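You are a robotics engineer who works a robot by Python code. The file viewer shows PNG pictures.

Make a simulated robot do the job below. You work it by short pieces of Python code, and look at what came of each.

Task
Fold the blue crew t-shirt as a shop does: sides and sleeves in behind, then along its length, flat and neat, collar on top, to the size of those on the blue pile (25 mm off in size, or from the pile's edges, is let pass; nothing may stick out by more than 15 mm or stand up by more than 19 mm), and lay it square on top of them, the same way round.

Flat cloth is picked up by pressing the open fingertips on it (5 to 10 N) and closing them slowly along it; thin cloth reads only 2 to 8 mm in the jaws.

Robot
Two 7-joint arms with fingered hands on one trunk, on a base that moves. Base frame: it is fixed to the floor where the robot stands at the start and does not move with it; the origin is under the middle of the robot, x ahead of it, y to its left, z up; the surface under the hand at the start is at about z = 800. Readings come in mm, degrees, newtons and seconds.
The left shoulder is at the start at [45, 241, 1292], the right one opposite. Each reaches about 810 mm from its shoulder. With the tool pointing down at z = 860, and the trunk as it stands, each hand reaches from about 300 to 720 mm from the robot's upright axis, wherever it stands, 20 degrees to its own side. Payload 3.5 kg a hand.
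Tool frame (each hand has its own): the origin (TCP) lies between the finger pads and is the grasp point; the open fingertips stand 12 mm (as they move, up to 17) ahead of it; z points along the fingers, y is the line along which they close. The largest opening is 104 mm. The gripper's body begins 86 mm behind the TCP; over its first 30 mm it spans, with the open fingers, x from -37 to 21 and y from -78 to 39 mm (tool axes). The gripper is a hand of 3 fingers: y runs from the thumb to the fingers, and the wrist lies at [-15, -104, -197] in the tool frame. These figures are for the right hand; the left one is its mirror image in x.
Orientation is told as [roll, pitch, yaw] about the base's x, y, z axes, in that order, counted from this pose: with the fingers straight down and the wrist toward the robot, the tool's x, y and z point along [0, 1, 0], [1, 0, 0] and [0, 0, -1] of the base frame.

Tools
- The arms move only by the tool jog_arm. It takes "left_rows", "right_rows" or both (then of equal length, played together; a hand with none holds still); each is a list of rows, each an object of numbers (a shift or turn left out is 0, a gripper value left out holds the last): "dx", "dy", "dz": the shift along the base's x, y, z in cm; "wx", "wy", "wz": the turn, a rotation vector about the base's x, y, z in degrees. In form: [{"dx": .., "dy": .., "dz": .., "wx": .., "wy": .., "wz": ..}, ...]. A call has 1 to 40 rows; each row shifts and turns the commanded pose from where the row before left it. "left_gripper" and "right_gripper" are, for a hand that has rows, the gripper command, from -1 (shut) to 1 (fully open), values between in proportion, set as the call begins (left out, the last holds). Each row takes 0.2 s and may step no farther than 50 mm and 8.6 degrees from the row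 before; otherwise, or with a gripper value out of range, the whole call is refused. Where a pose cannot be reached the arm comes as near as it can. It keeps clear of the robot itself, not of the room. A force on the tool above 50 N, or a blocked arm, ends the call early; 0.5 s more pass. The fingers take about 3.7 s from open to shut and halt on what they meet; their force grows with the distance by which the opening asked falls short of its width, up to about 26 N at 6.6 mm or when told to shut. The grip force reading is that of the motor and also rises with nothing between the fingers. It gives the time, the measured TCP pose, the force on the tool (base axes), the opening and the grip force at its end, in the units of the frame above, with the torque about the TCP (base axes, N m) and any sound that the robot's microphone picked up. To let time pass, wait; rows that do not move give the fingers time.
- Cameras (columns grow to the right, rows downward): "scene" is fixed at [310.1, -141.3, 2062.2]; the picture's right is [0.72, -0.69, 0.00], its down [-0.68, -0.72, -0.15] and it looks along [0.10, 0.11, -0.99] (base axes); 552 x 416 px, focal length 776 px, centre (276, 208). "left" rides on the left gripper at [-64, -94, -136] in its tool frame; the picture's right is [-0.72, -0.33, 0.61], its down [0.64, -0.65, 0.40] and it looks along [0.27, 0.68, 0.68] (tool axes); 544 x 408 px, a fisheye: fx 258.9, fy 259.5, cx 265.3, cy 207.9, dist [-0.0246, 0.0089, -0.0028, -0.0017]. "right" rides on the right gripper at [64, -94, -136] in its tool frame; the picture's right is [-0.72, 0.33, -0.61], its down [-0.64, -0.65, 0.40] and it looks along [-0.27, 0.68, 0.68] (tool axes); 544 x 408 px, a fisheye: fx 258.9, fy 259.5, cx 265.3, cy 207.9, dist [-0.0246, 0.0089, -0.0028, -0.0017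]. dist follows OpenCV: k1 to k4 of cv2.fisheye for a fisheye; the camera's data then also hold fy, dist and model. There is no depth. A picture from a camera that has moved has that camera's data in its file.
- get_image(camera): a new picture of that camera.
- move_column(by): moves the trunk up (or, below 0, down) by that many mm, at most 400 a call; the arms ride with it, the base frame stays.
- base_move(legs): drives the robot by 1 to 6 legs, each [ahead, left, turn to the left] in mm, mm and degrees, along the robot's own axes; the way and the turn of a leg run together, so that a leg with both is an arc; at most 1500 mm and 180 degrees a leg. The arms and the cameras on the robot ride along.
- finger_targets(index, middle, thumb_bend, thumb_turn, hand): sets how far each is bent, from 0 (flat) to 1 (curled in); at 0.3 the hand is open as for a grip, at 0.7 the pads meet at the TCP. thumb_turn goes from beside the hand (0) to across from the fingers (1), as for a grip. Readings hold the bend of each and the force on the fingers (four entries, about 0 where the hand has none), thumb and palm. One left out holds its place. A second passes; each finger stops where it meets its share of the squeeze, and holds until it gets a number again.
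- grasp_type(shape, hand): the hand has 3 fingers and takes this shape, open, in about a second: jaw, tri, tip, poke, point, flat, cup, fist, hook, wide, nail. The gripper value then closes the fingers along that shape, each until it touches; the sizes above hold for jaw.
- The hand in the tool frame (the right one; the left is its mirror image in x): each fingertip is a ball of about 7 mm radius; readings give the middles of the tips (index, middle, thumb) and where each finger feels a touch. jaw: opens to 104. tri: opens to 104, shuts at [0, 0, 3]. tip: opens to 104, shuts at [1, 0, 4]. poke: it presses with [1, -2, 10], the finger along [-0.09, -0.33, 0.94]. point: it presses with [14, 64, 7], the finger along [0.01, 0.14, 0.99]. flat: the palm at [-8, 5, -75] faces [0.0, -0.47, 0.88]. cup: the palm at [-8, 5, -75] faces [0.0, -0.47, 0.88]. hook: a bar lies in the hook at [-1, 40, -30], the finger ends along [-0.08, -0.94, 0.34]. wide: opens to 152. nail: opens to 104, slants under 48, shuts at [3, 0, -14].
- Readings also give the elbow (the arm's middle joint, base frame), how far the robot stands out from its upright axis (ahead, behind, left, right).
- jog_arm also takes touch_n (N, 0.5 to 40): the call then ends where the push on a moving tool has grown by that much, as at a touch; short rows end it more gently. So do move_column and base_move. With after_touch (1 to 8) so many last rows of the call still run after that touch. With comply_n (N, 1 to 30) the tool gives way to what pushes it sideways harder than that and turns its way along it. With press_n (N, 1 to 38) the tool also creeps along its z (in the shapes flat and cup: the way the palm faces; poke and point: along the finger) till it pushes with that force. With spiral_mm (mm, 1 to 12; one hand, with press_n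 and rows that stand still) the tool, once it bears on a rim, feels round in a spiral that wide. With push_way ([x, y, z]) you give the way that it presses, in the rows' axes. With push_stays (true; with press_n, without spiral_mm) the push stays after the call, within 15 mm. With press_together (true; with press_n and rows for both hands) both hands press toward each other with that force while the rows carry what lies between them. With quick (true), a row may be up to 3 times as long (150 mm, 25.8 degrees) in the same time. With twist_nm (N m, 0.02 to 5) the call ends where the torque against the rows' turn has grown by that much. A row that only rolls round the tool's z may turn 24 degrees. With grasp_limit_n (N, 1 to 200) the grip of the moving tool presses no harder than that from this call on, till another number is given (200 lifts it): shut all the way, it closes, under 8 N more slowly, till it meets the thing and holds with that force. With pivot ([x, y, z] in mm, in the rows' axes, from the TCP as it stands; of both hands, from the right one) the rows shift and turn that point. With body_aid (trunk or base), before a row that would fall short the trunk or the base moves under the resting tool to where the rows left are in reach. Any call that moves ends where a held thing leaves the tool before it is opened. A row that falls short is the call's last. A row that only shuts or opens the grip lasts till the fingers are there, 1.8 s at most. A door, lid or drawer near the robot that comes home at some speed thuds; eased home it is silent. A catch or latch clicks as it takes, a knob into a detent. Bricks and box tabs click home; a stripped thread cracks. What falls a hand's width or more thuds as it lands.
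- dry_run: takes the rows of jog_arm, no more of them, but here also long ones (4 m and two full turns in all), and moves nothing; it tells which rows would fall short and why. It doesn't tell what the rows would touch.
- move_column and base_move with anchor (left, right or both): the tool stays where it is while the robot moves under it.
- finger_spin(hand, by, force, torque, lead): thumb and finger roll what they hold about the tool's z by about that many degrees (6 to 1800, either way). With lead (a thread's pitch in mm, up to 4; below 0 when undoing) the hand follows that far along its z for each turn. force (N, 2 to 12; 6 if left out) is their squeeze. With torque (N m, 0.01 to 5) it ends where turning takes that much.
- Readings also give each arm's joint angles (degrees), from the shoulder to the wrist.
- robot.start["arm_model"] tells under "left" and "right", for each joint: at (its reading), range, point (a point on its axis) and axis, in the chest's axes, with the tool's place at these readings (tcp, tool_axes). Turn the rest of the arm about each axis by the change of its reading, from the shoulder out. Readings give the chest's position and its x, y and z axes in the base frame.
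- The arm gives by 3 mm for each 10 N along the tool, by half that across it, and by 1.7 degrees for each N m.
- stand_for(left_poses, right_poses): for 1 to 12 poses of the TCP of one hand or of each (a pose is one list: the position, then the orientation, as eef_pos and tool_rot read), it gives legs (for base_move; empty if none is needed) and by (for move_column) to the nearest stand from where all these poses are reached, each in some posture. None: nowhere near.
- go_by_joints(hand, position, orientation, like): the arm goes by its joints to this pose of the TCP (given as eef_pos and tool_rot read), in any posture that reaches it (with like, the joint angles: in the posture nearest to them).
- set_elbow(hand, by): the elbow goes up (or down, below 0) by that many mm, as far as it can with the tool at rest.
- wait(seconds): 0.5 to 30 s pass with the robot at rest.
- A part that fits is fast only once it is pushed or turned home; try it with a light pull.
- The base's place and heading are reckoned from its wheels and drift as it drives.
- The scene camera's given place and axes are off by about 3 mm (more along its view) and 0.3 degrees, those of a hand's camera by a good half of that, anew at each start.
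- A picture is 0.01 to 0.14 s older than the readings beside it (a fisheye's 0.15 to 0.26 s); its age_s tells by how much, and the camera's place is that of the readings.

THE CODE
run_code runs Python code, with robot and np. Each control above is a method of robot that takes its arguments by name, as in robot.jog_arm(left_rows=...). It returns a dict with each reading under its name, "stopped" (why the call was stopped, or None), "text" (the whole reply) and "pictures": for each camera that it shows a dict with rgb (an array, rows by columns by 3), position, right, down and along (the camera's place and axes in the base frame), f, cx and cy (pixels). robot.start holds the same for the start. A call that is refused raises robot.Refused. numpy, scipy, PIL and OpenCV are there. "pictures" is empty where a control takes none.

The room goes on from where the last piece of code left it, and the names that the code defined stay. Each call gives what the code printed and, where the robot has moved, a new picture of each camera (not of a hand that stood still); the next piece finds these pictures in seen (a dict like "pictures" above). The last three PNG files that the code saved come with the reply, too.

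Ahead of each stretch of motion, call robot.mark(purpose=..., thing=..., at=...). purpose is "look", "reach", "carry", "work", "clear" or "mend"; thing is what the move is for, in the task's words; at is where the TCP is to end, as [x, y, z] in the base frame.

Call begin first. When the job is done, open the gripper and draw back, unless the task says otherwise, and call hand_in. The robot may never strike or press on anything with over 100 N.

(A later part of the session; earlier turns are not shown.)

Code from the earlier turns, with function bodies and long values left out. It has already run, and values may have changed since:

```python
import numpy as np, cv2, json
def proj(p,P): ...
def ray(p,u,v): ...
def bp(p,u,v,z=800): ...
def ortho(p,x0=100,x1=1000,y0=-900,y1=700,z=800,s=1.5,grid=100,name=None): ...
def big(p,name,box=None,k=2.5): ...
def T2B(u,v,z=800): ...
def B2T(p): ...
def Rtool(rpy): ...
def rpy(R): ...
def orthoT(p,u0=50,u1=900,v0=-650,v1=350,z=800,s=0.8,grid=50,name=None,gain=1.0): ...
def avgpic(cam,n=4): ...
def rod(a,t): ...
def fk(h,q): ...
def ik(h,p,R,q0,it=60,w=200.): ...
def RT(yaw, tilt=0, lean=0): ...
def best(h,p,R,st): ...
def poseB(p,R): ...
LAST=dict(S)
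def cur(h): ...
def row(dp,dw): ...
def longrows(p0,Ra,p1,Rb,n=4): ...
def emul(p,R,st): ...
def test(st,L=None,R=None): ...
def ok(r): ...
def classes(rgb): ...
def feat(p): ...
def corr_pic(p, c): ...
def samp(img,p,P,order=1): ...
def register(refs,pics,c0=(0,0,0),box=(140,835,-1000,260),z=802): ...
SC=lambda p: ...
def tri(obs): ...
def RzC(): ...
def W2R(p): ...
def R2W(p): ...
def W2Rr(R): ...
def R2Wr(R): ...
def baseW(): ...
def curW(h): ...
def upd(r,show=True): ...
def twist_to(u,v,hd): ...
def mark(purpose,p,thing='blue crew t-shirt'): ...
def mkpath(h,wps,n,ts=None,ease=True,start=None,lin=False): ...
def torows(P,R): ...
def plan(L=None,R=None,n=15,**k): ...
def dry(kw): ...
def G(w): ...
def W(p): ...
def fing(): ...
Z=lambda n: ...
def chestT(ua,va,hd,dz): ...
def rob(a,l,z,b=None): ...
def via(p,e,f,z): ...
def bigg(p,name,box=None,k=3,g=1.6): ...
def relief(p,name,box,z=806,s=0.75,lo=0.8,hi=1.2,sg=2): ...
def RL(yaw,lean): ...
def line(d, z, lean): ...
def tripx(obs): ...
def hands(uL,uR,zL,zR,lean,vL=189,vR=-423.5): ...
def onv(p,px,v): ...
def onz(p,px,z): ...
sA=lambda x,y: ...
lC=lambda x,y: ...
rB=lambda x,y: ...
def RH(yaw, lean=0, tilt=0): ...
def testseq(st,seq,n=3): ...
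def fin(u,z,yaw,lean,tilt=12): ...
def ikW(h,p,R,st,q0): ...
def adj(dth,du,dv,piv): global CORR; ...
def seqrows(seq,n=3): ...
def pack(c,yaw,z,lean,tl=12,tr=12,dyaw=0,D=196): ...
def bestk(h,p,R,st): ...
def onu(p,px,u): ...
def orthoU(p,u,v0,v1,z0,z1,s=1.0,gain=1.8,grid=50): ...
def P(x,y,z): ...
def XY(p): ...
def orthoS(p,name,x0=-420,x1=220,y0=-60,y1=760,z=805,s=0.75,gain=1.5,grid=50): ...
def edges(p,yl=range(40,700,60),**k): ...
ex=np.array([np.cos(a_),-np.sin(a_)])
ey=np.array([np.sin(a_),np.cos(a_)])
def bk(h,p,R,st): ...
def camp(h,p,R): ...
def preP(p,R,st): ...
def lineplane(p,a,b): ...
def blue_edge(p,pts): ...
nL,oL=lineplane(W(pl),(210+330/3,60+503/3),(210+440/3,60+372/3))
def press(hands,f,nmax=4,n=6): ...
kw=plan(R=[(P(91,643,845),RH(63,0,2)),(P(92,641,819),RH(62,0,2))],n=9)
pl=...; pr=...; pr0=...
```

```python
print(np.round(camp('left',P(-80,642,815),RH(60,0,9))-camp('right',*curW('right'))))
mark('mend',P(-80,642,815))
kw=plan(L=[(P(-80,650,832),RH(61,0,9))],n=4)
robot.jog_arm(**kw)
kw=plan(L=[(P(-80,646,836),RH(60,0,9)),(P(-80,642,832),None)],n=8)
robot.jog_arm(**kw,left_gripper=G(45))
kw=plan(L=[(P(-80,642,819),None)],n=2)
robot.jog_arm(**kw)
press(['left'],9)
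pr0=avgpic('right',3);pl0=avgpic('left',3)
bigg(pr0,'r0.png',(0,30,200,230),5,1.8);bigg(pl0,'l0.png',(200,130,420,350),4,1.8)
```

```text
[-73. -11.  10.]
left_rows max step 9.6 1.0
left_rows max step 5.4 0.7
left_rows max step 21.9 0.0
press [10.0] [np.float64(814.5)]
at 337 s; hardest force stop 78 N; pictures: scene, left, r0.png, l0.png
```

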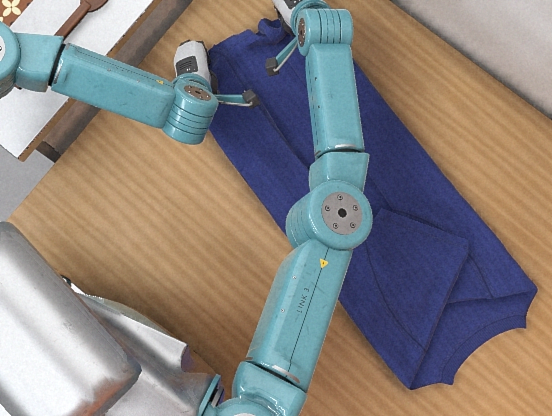

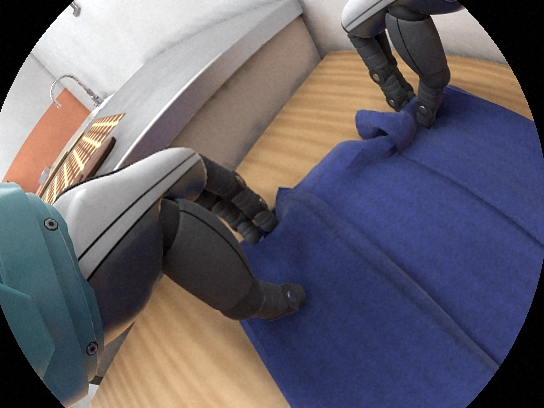

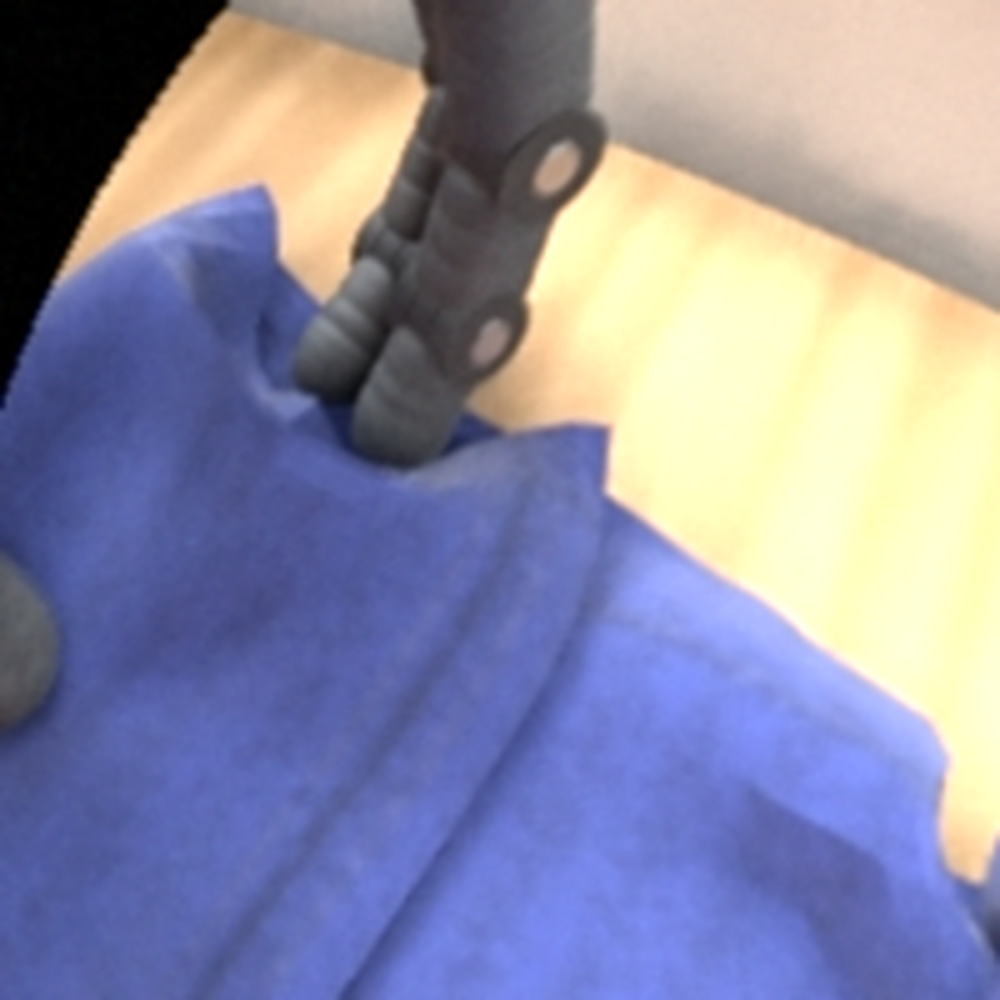

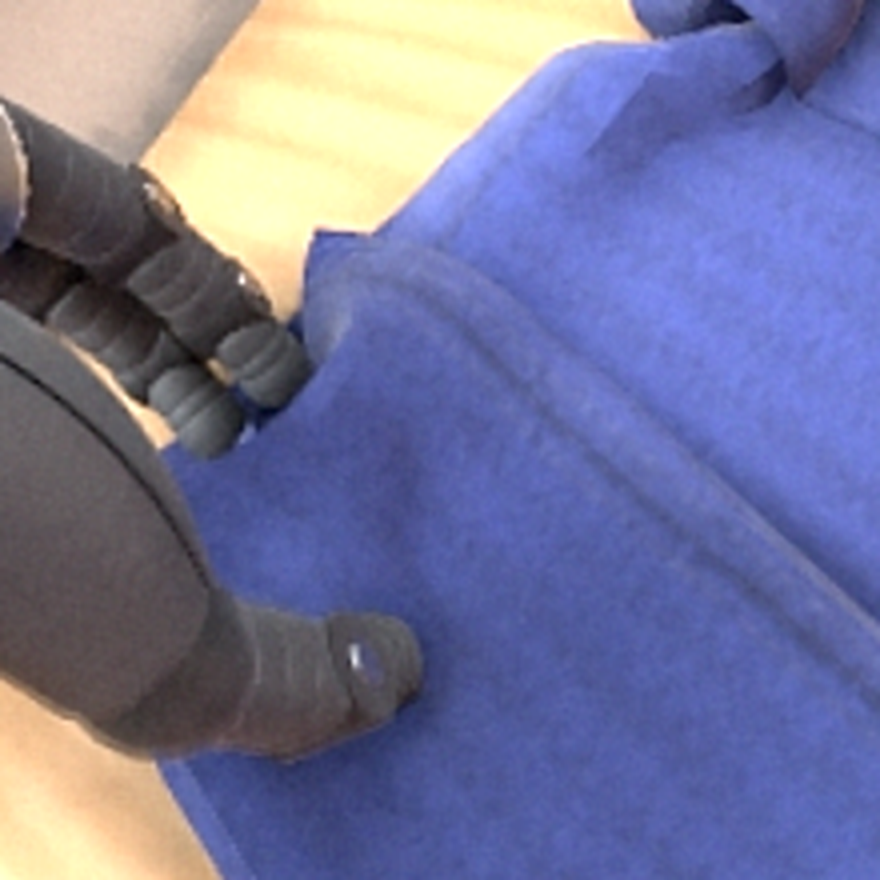

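```python
def go(kw,show=False,**k):
    r=robot.jog_arm(**kw,**k);upd(r,show)
    if r.get('stopped'): print('STOPPED',r['stopped'])
    return r
print(XY(curW('left')[0]),curW('left')[0],rpy(curW('left')[1]).round(1),LAST['left_gripper_width']);fing()
r=go(dict(left_rows=Z(11)),True,press_n=9,left_gripper=-1)
fing()
pr=avgpic('right',3);pl=avgpic('left',3)
bigg(pr,'r.png',(0,30,200,230),5,1.8);bigg(pl,'l.png',(200,130,420,350),4,1.8)
```

```text
[-72.2 646.4] [539.94066453 159.10283537 814.5       ] [-10.4   0.2  59.4] 47.3
  left tips [[-5.3, 30.4, 4.0], [11.1, 30.4, 2.8], [-0.2, -31.8, 2.5]] ff [0.1, 0.1, 0.0, 0.0, 0.0, 0.0] {'left_touch': [None, None, [-4.1, -42.6, 12.0]]}
  right tips [[5.8, 1.5, 3.4], [-8.8, 1.9, 4.9], [-1.1, -15.1, 3.2]] ff [0.0, 0.0, 0.1, 0.0, 0.1, 0.1] {}
t 341.2 stopped None baseW [ 18.7 -28.5  14.8] chest [  80.  -11. 1142.] pitch 10.5
  left [540.1 159.4 814.2] rot [-10.5   0.8  59.3] F [1.3 0.2 9.4] w 0.0 gf 26.1 elb [ 318.  333. 1092.] q [  93   11 -106   91   48  -90  136]
  right [699.  115.7 816.6] rot [-2.4 -0.1 61.8] F [-0.5 -0.7  4.2] w 0.0 gf 25.5 elb [ 440. -153. 1056.] q [ 83   3 -75  34  81 -48 -23]
  left tips [[-5.3, 1.0, 4.0], [13.1, 0.0, 3.2], [-0.5, -16.0, 3.3]] ff [0.0, 0.0, 0.0, 0.0, 0.0, 0.1] {'left_touch': [None, None, [-4.1, -42.6, 12.0]]}
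  right tips [[5.8, 1.5, 3.4], [-8.8, 1.9, 4.9], [-1.1, -15.1, 3.2]] ff [0.0, 0.1, 0.1, 0.1, 0.0, 0.1] {}
at 341 s; pictures: scene, left, r.png, l.png
```

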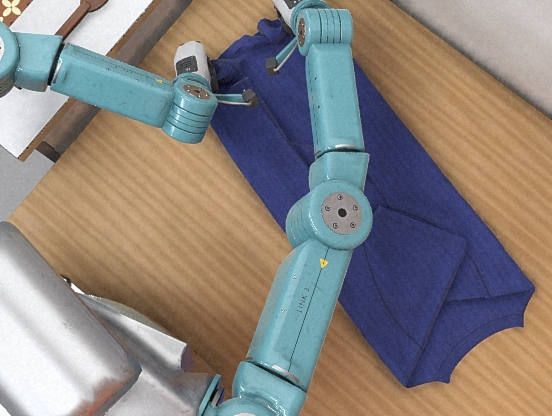

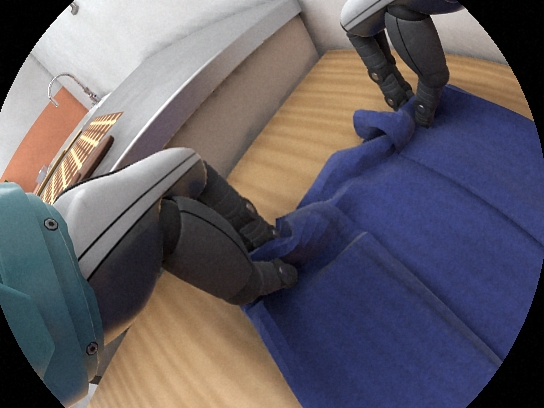

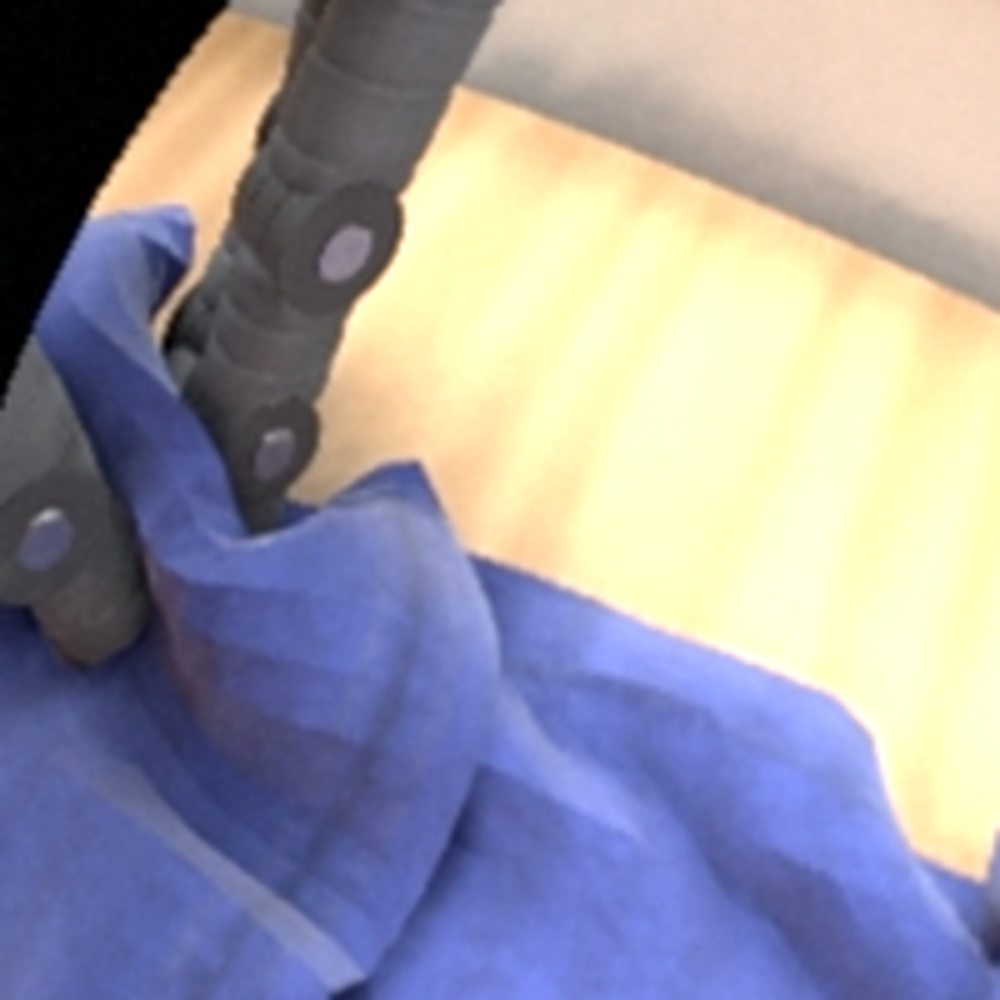

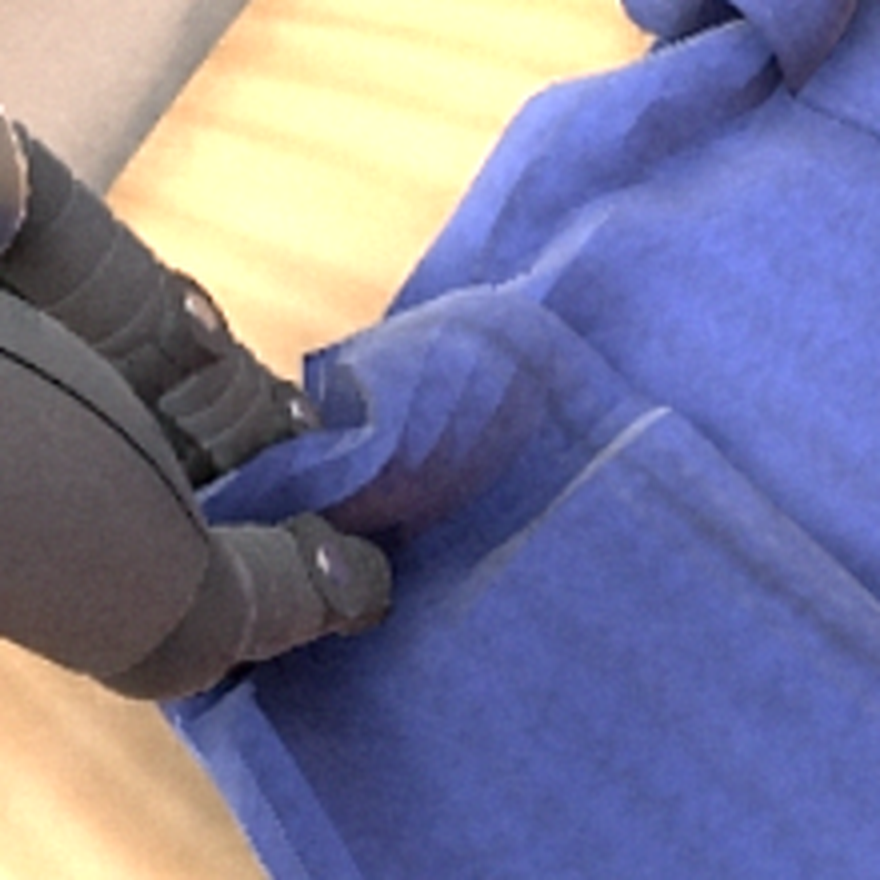

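```python
mark('work',P(92,700,1025))
kw=plan(L=[(P(-75,650,885),RH(60,3,10))],R=[(P(93,646,885),RH(64,3,0))],n=6)
if dry(kw):
    go(kw,True)
    pr=avgpic('right',4);pl=avgpic('left',4)
    bigg(pr,'r.png',(0,60,330,360),3,1.8);bigg(pl,'l.png',(210,60,544,360),3,1.8)
```

```text
left_rows max step 15.1 0.8
right_rows max step 14.6 0.9
every row is in reach
t 343.0 stopped None baseW [ 18.7 -28.5  14.8] chest [  81.  -11. 1144.] pitch 10.5
  left [537.5 163.5 881.4] rot [-9.9 -2.9 60. ] F [ 0.4  0.  -0.3] w 0.0 gf 25.7 elb [ 321.  335. 1130.] q [ 100   11 -103   96   52  -98  135]
  right [701.1 119.2 882.2] rot [ 0.1 -2.5 64. ] F [ 0.3 -0.7 -0.5] w 0.0 gf 26.0 elb [ 450. -168. 1082.] q [ 88   6 -71  39  83 -54 -24]
at 344 s; pictures: scene, right, left, r.png, l.png
```

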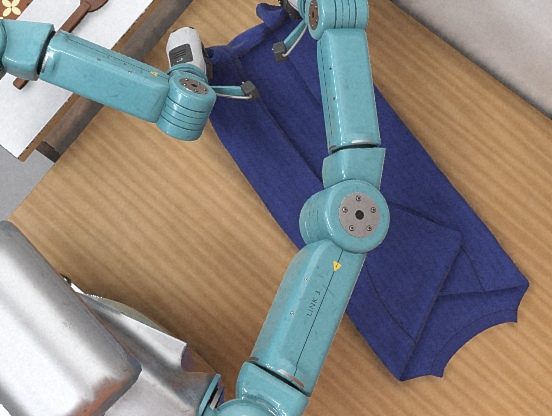

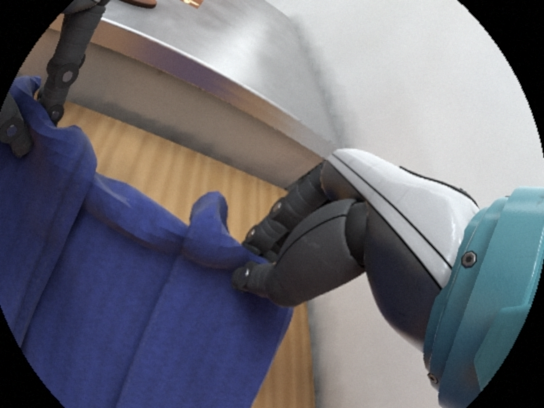

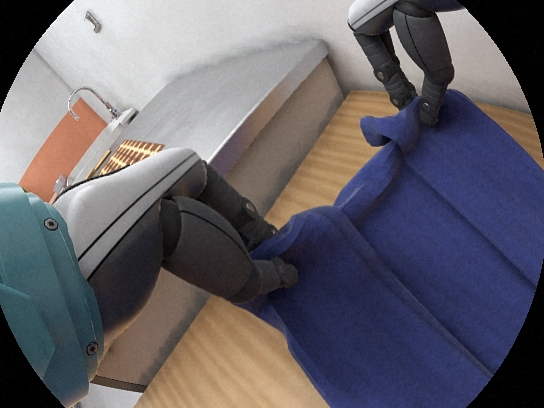

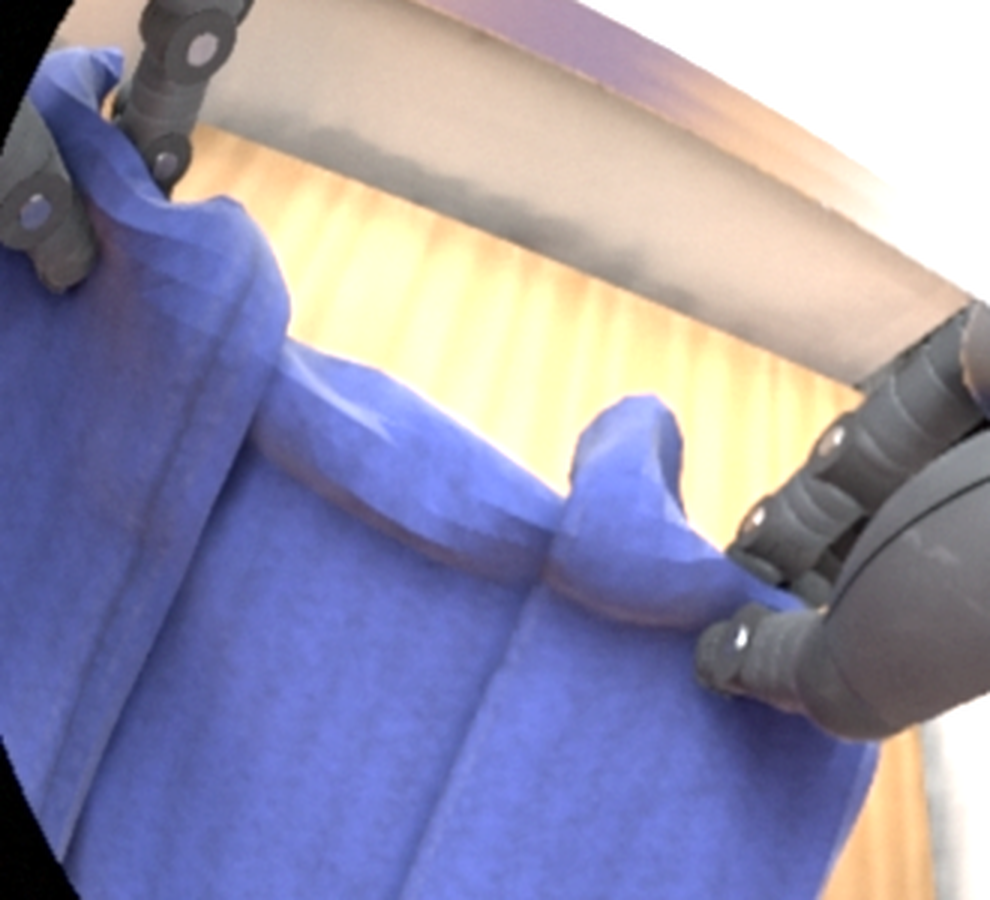

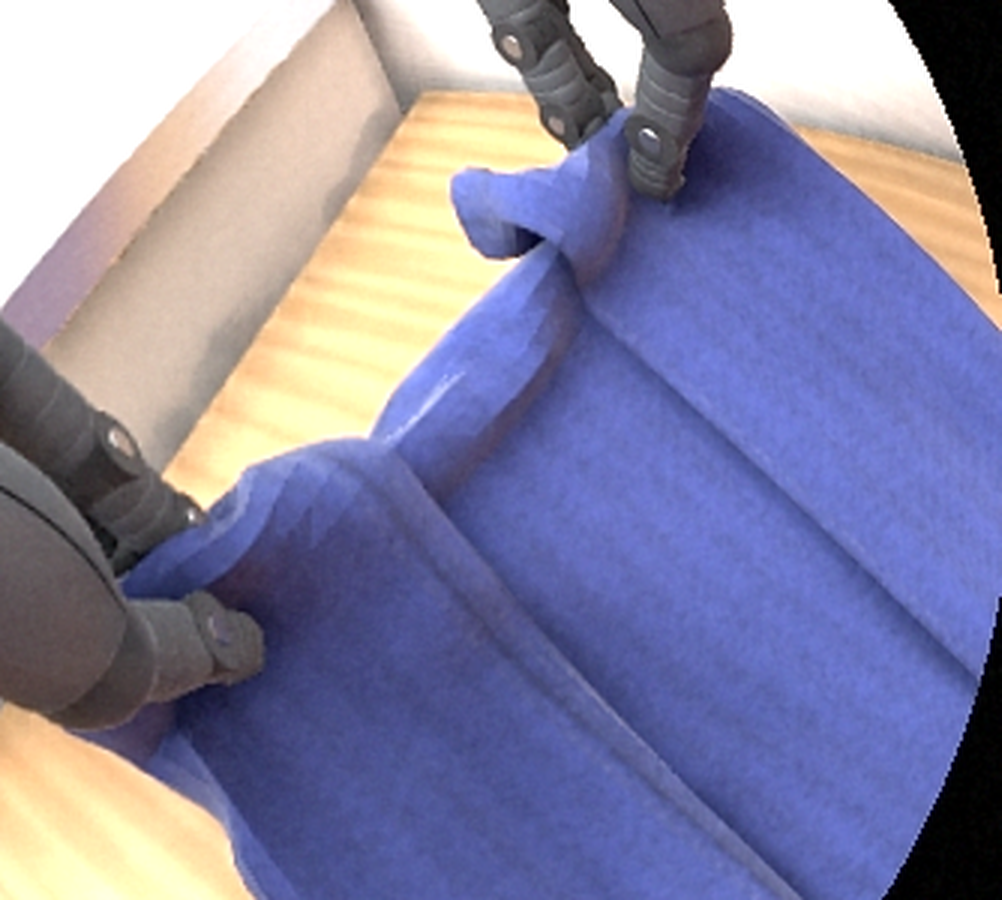

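```python
kw=plan(L=[(P(-76,700,1020),RH(60,10,10))],R=[(P(93,696,1020),RH(65,10,0))],n=11)
if dry(kw):
    go(kw,True)
    ps=avgpic('scene',6);orthoS(SC(ps),'s.png',x0=-220,s=0.7);edges(SC(ps))
    pr=avgpic('right',4);pl=avgpic('left',4)
    bigg(pr,'r.png',(0,60,330,408),3,1.8);bigg(pl,'l.png',(210,60,544,408),3,1.8)
```

```text
left_rows max step 16.0 0.8
right_rows max step 16.0 0.8
every row is in reach
t 347.1 stopped None baseW [ 18.7 -28.5  14.8] chest [  81.  -11. 1142.] pitch 10.6
  left [ 549.5  212.6 1019.2] rot [ -9.8 -10.1  60. ] F [ 0.3  0.2 -0.7] w 0.0 gf 26.6 elb [ 299.  359. 1219.] q [ 117   17 -100  100   61 -103  126]
  right [ 711.5  168.1 1020. ] rot [ -0.1 -10.4  65. ] F [-0.2 -0.3 -0.1] w 0.0 gf 25.8 elb [ 444. -126. 1150.] q [100  -2 -63  28  86 -58 -27]
160 (-350, 86); 220 (-420, 126); 280 (-280, 130); 340 (-201, 131); 400 (-131, 132); 460 (-132, 134); 520 (-131, 150); 580 (-123, 194); 640 (-115, 158);
at 347 s; pictures: scene, right, left, s.png, r.png, l.png
```

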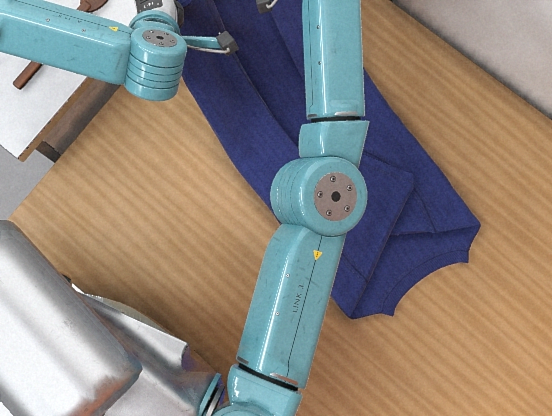

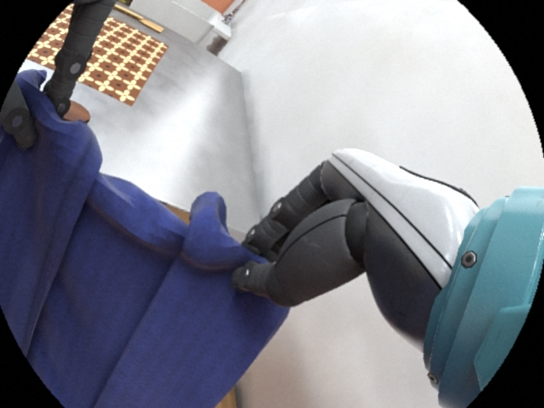

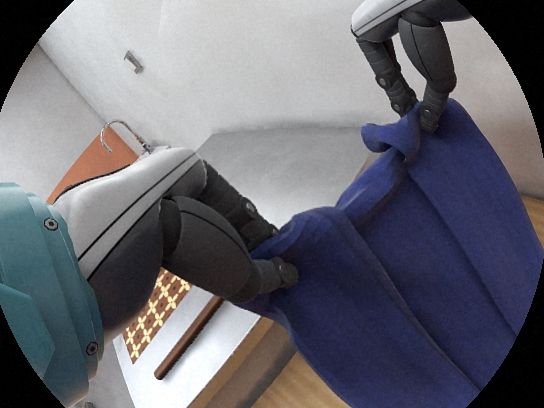

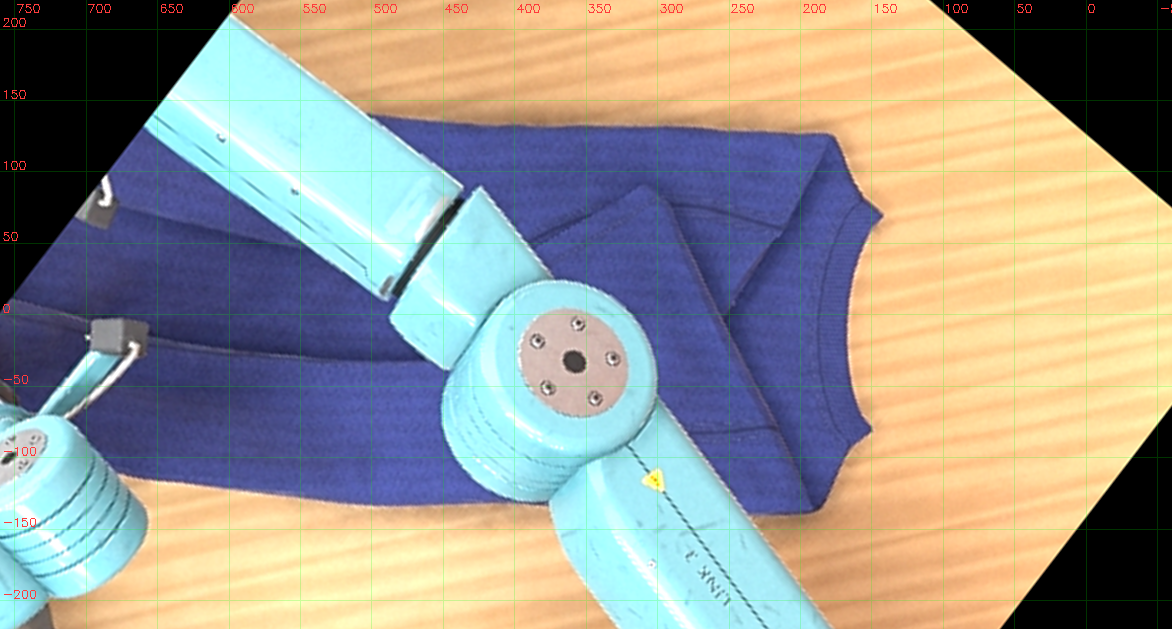

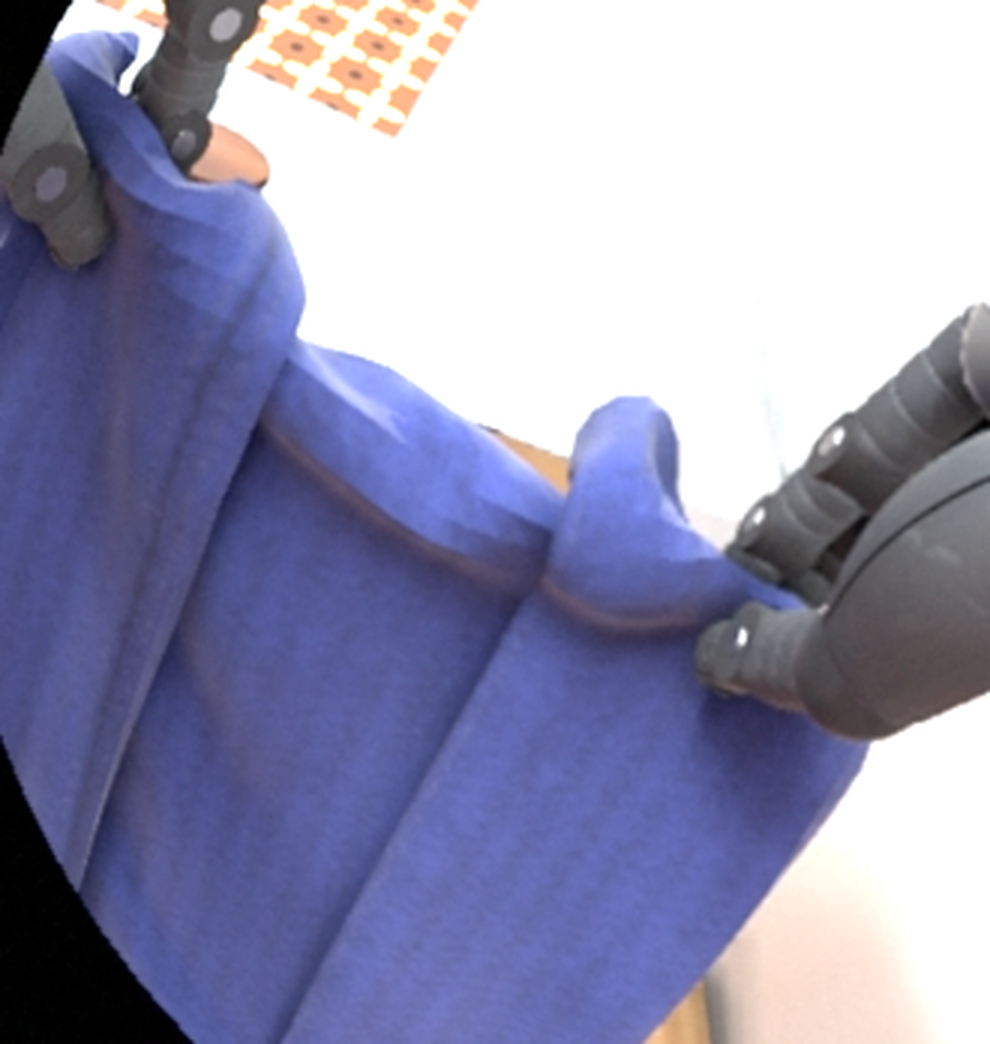

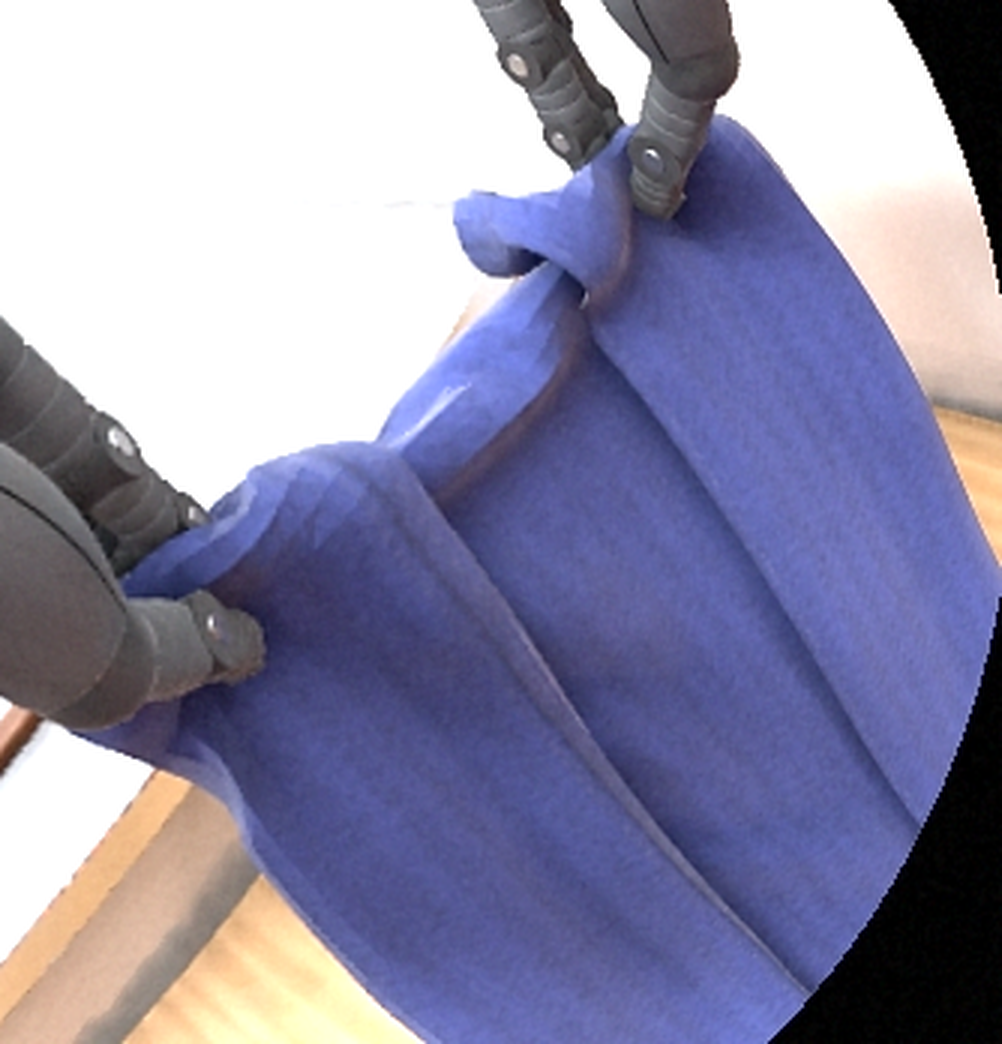

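```python
b=baseW();tg=b[:2]-290*ey-5*ex;print(tg)
mark('work',P(86,406,1020))
r=upd(robot.base_move(legs=[twist_to(tg[0],tg[1],b[2])]))
ps=avgpic('scene',6);orthoS(SC(ps),'s.png',x0=-220,s=0.7)
pr=avgpic('right',4);pl=avgpic('left',4)
print(XY(curW('left')[0]),XY(curW('right')[0]))
```

```text
[ -54.84576081 -309.02214607]
t 349.8 stopped None baseW [ -49.7 -318.    15.3] chest [  12. -300. 1142.] pitch 10.6
  left [ 478.8  -73.1 1019.1] rot [ -9.8 -10.1  60.5] F [ 0.5  0.9 -0.1] w 0.0 gf 25.7 elb [ 227.   72. 1219.] q [ 117   17 -100  100   61 -103  126]
  right [ 641.3 -116.1 1019.7] rot [ -0.1 -10.4  65.4] F [ 0.1 -0.2 -0.5] w 0.0 gf 25.8 elb [ 375. -412. 1150.] q [100  -2 -63  27  86 -58 -27]
[-76.7 406.3] [ 91.4 403. ]
at 351 s; pictures: scene, right, left, s.png
```

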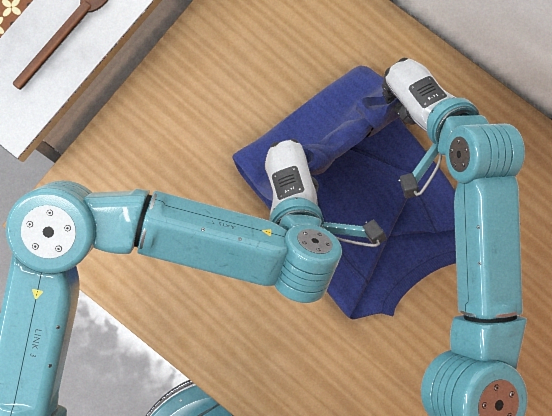

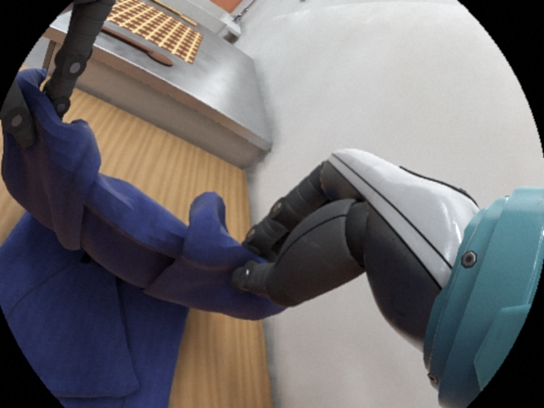

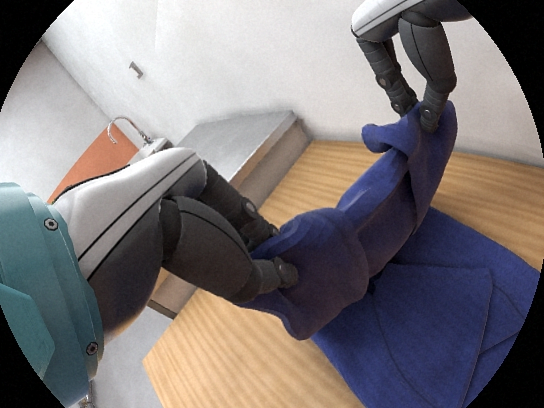

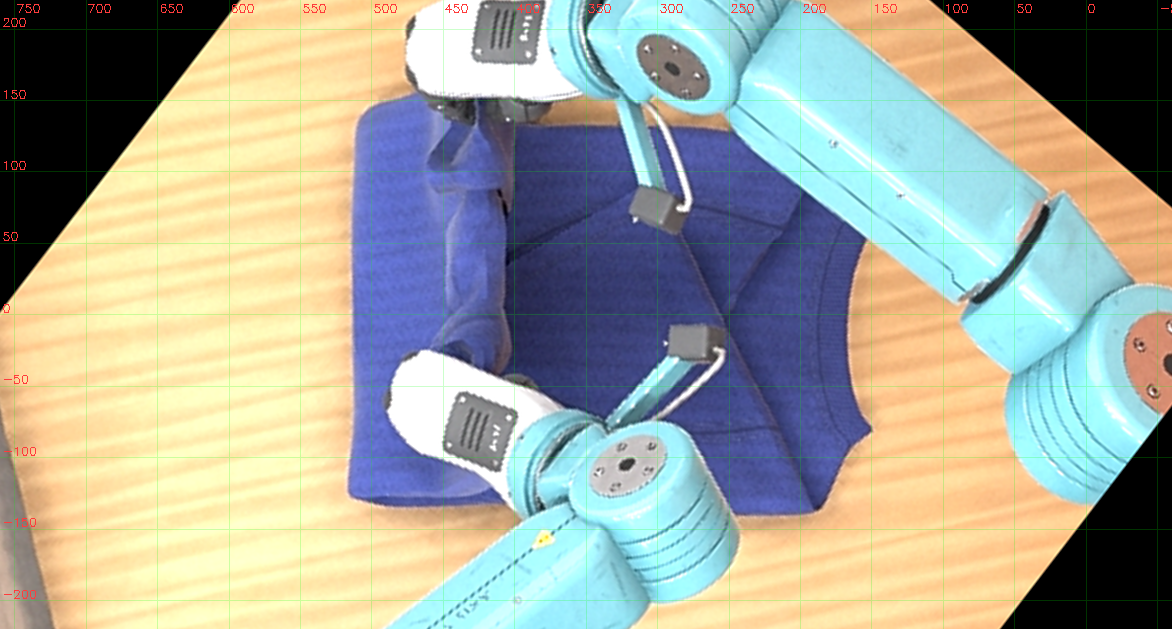

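```python
a=orthoS(W(pr),'r.png',x0=-200,x1=330,y0=130,y1=850,s=0.7,z=806,gain=1.7)
a=orthoS(W(pl),'l.png',x0=-200,x1=330,y0=130,y1=850,s=0.7,z=806,gain=1.7)
a=orthoS(SC(ps),'s.png',x0=-200,x1=330,y0=130,y1=850,s=0.7,z=806,gain=1.7)
for h in ('left','right'):
    print(h,'camera in scene px',proj(SC(ps),np.array(W(pl if h=='left' else pr)['position'])).round(1))
```

```text
left camera in scene px [373.6 218.9]
right camera in scene px [411.8 170.2]
at 351 s; pictures: r.png, l.png, s.png
```

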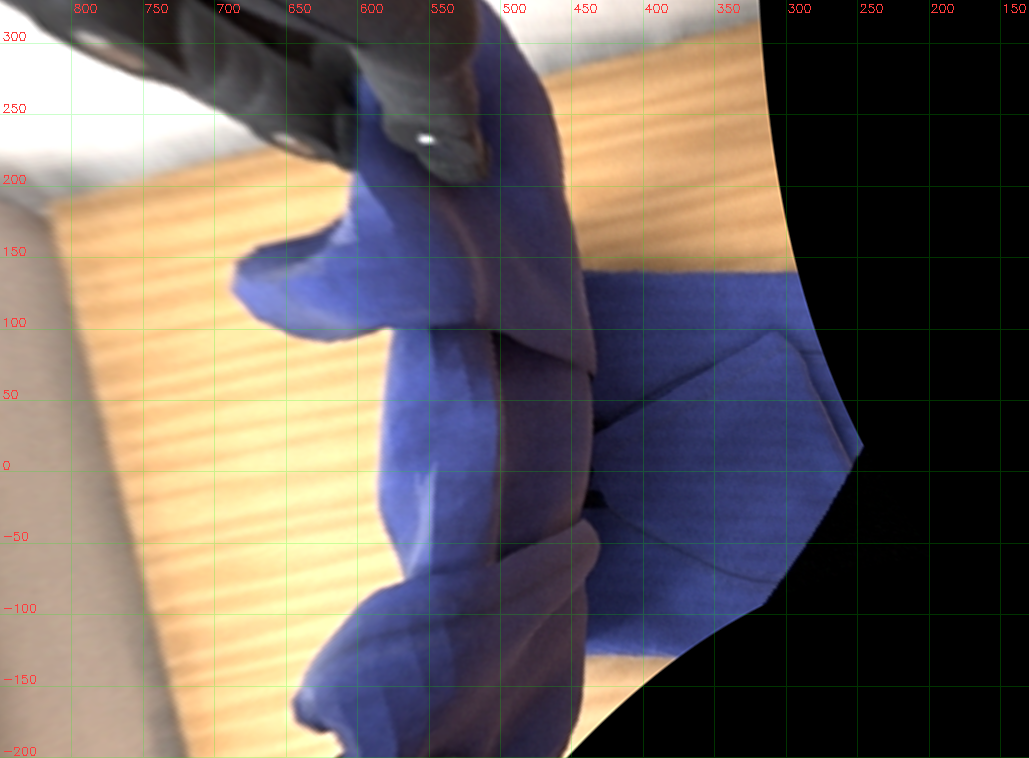

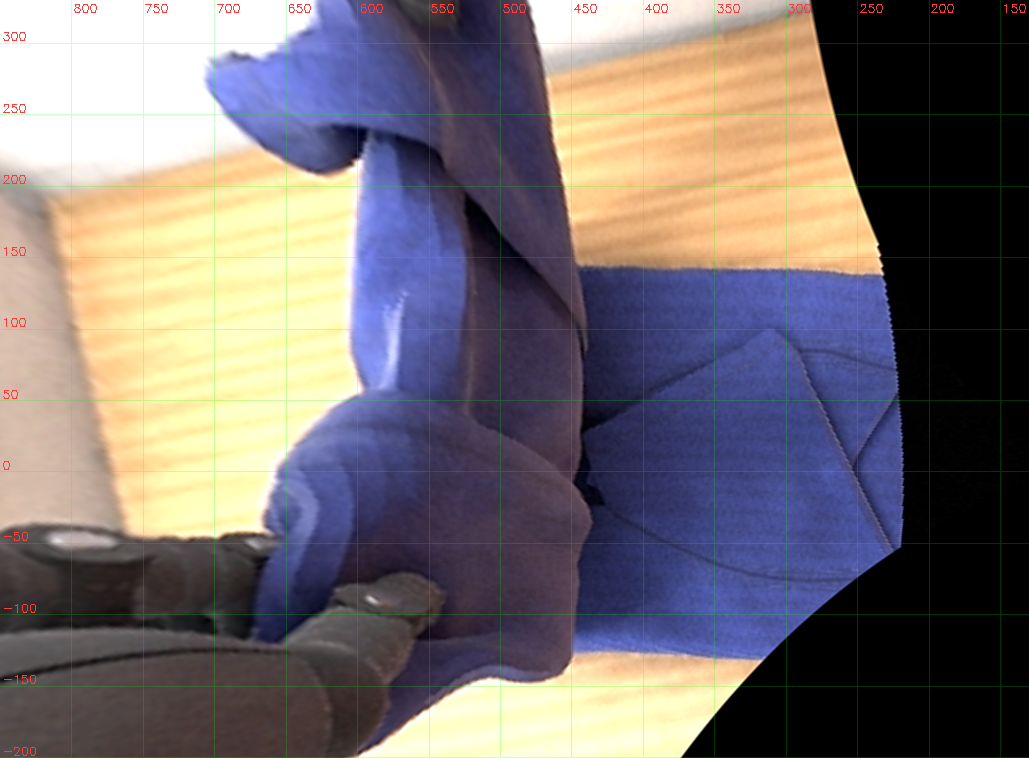

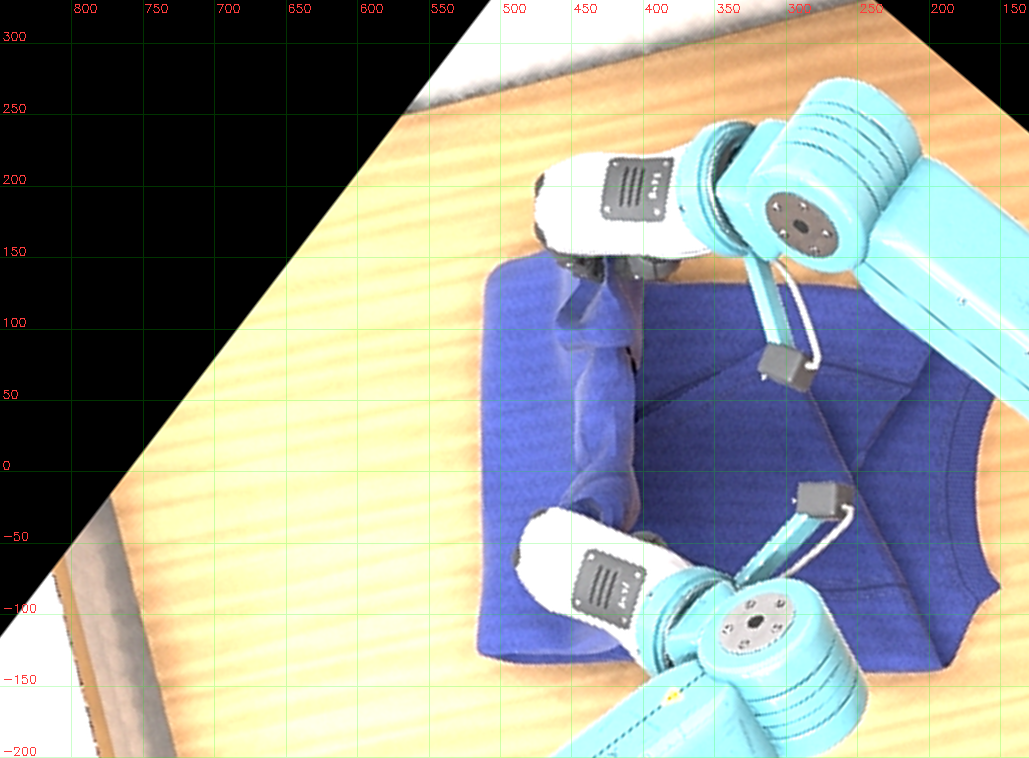

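```python
adj(0,-6.5*ex[0],-6.5*ex[1],(0,0))
Lw=[(P(-81,322,935),RH(61,16,9)),(P(-82,272,850),RH(62,22,9))]
Rw=[(P(87,318,935),RH(66,16,0)),(P(87,268,850),RH(67,22,0))]
kw=plan(L=Lw,R=Rw,n=15,ts=[0,0.55,1])
print(np.round(camp('left',*Lw[-1])-camp('right',*Rw[-1])))
if dry(kw):
    mark('work',Rw[-1][0])
    go(kw,True)
    ps=avgpic('scene',6);orthoS(SC(ps),'s.png',x0=-200,x1=220,y0=80,y1=600,s=0.5,z=810,gain=1.6)
    pr=avgpic('right',4);pl=avgpic('left',4)
    bigg(pr,'r.png',(0,60,360,408),3,1.8);bigg(pl,'l.png',(210,60,544,408),3,1.8)
```

```text
left_rows max step 16.8 1.0
right_rows max step 16.8 1.0
[-80.   2.   8.]
every row is in reach
t 354.6 stopped None baseW [ -56.1 -317.    15.3] chest [   6. -299. 1142.] pitch 10.6
  left [ 442.1 -202.9  850.2] rot [ -9.2 -21.8  61.9] F [0.  0.1 0.6] w 0.0 gf 26.3 elb [ 259.  -74. 1083.] q [  91  -12 -110   83   41 -115  143]
  right [ 604.4 -246.4  850.1] rot [  0.2 -22.1  66.7] F [0.6 0.4 0.5] w 0.0 gf 26.1 elb [ 347. -601. 1001.] q [ 66  33 -59  74  87 -37 -32]
at 364 s; pictures: scene, right, left, s.png, r.png, l.png
```

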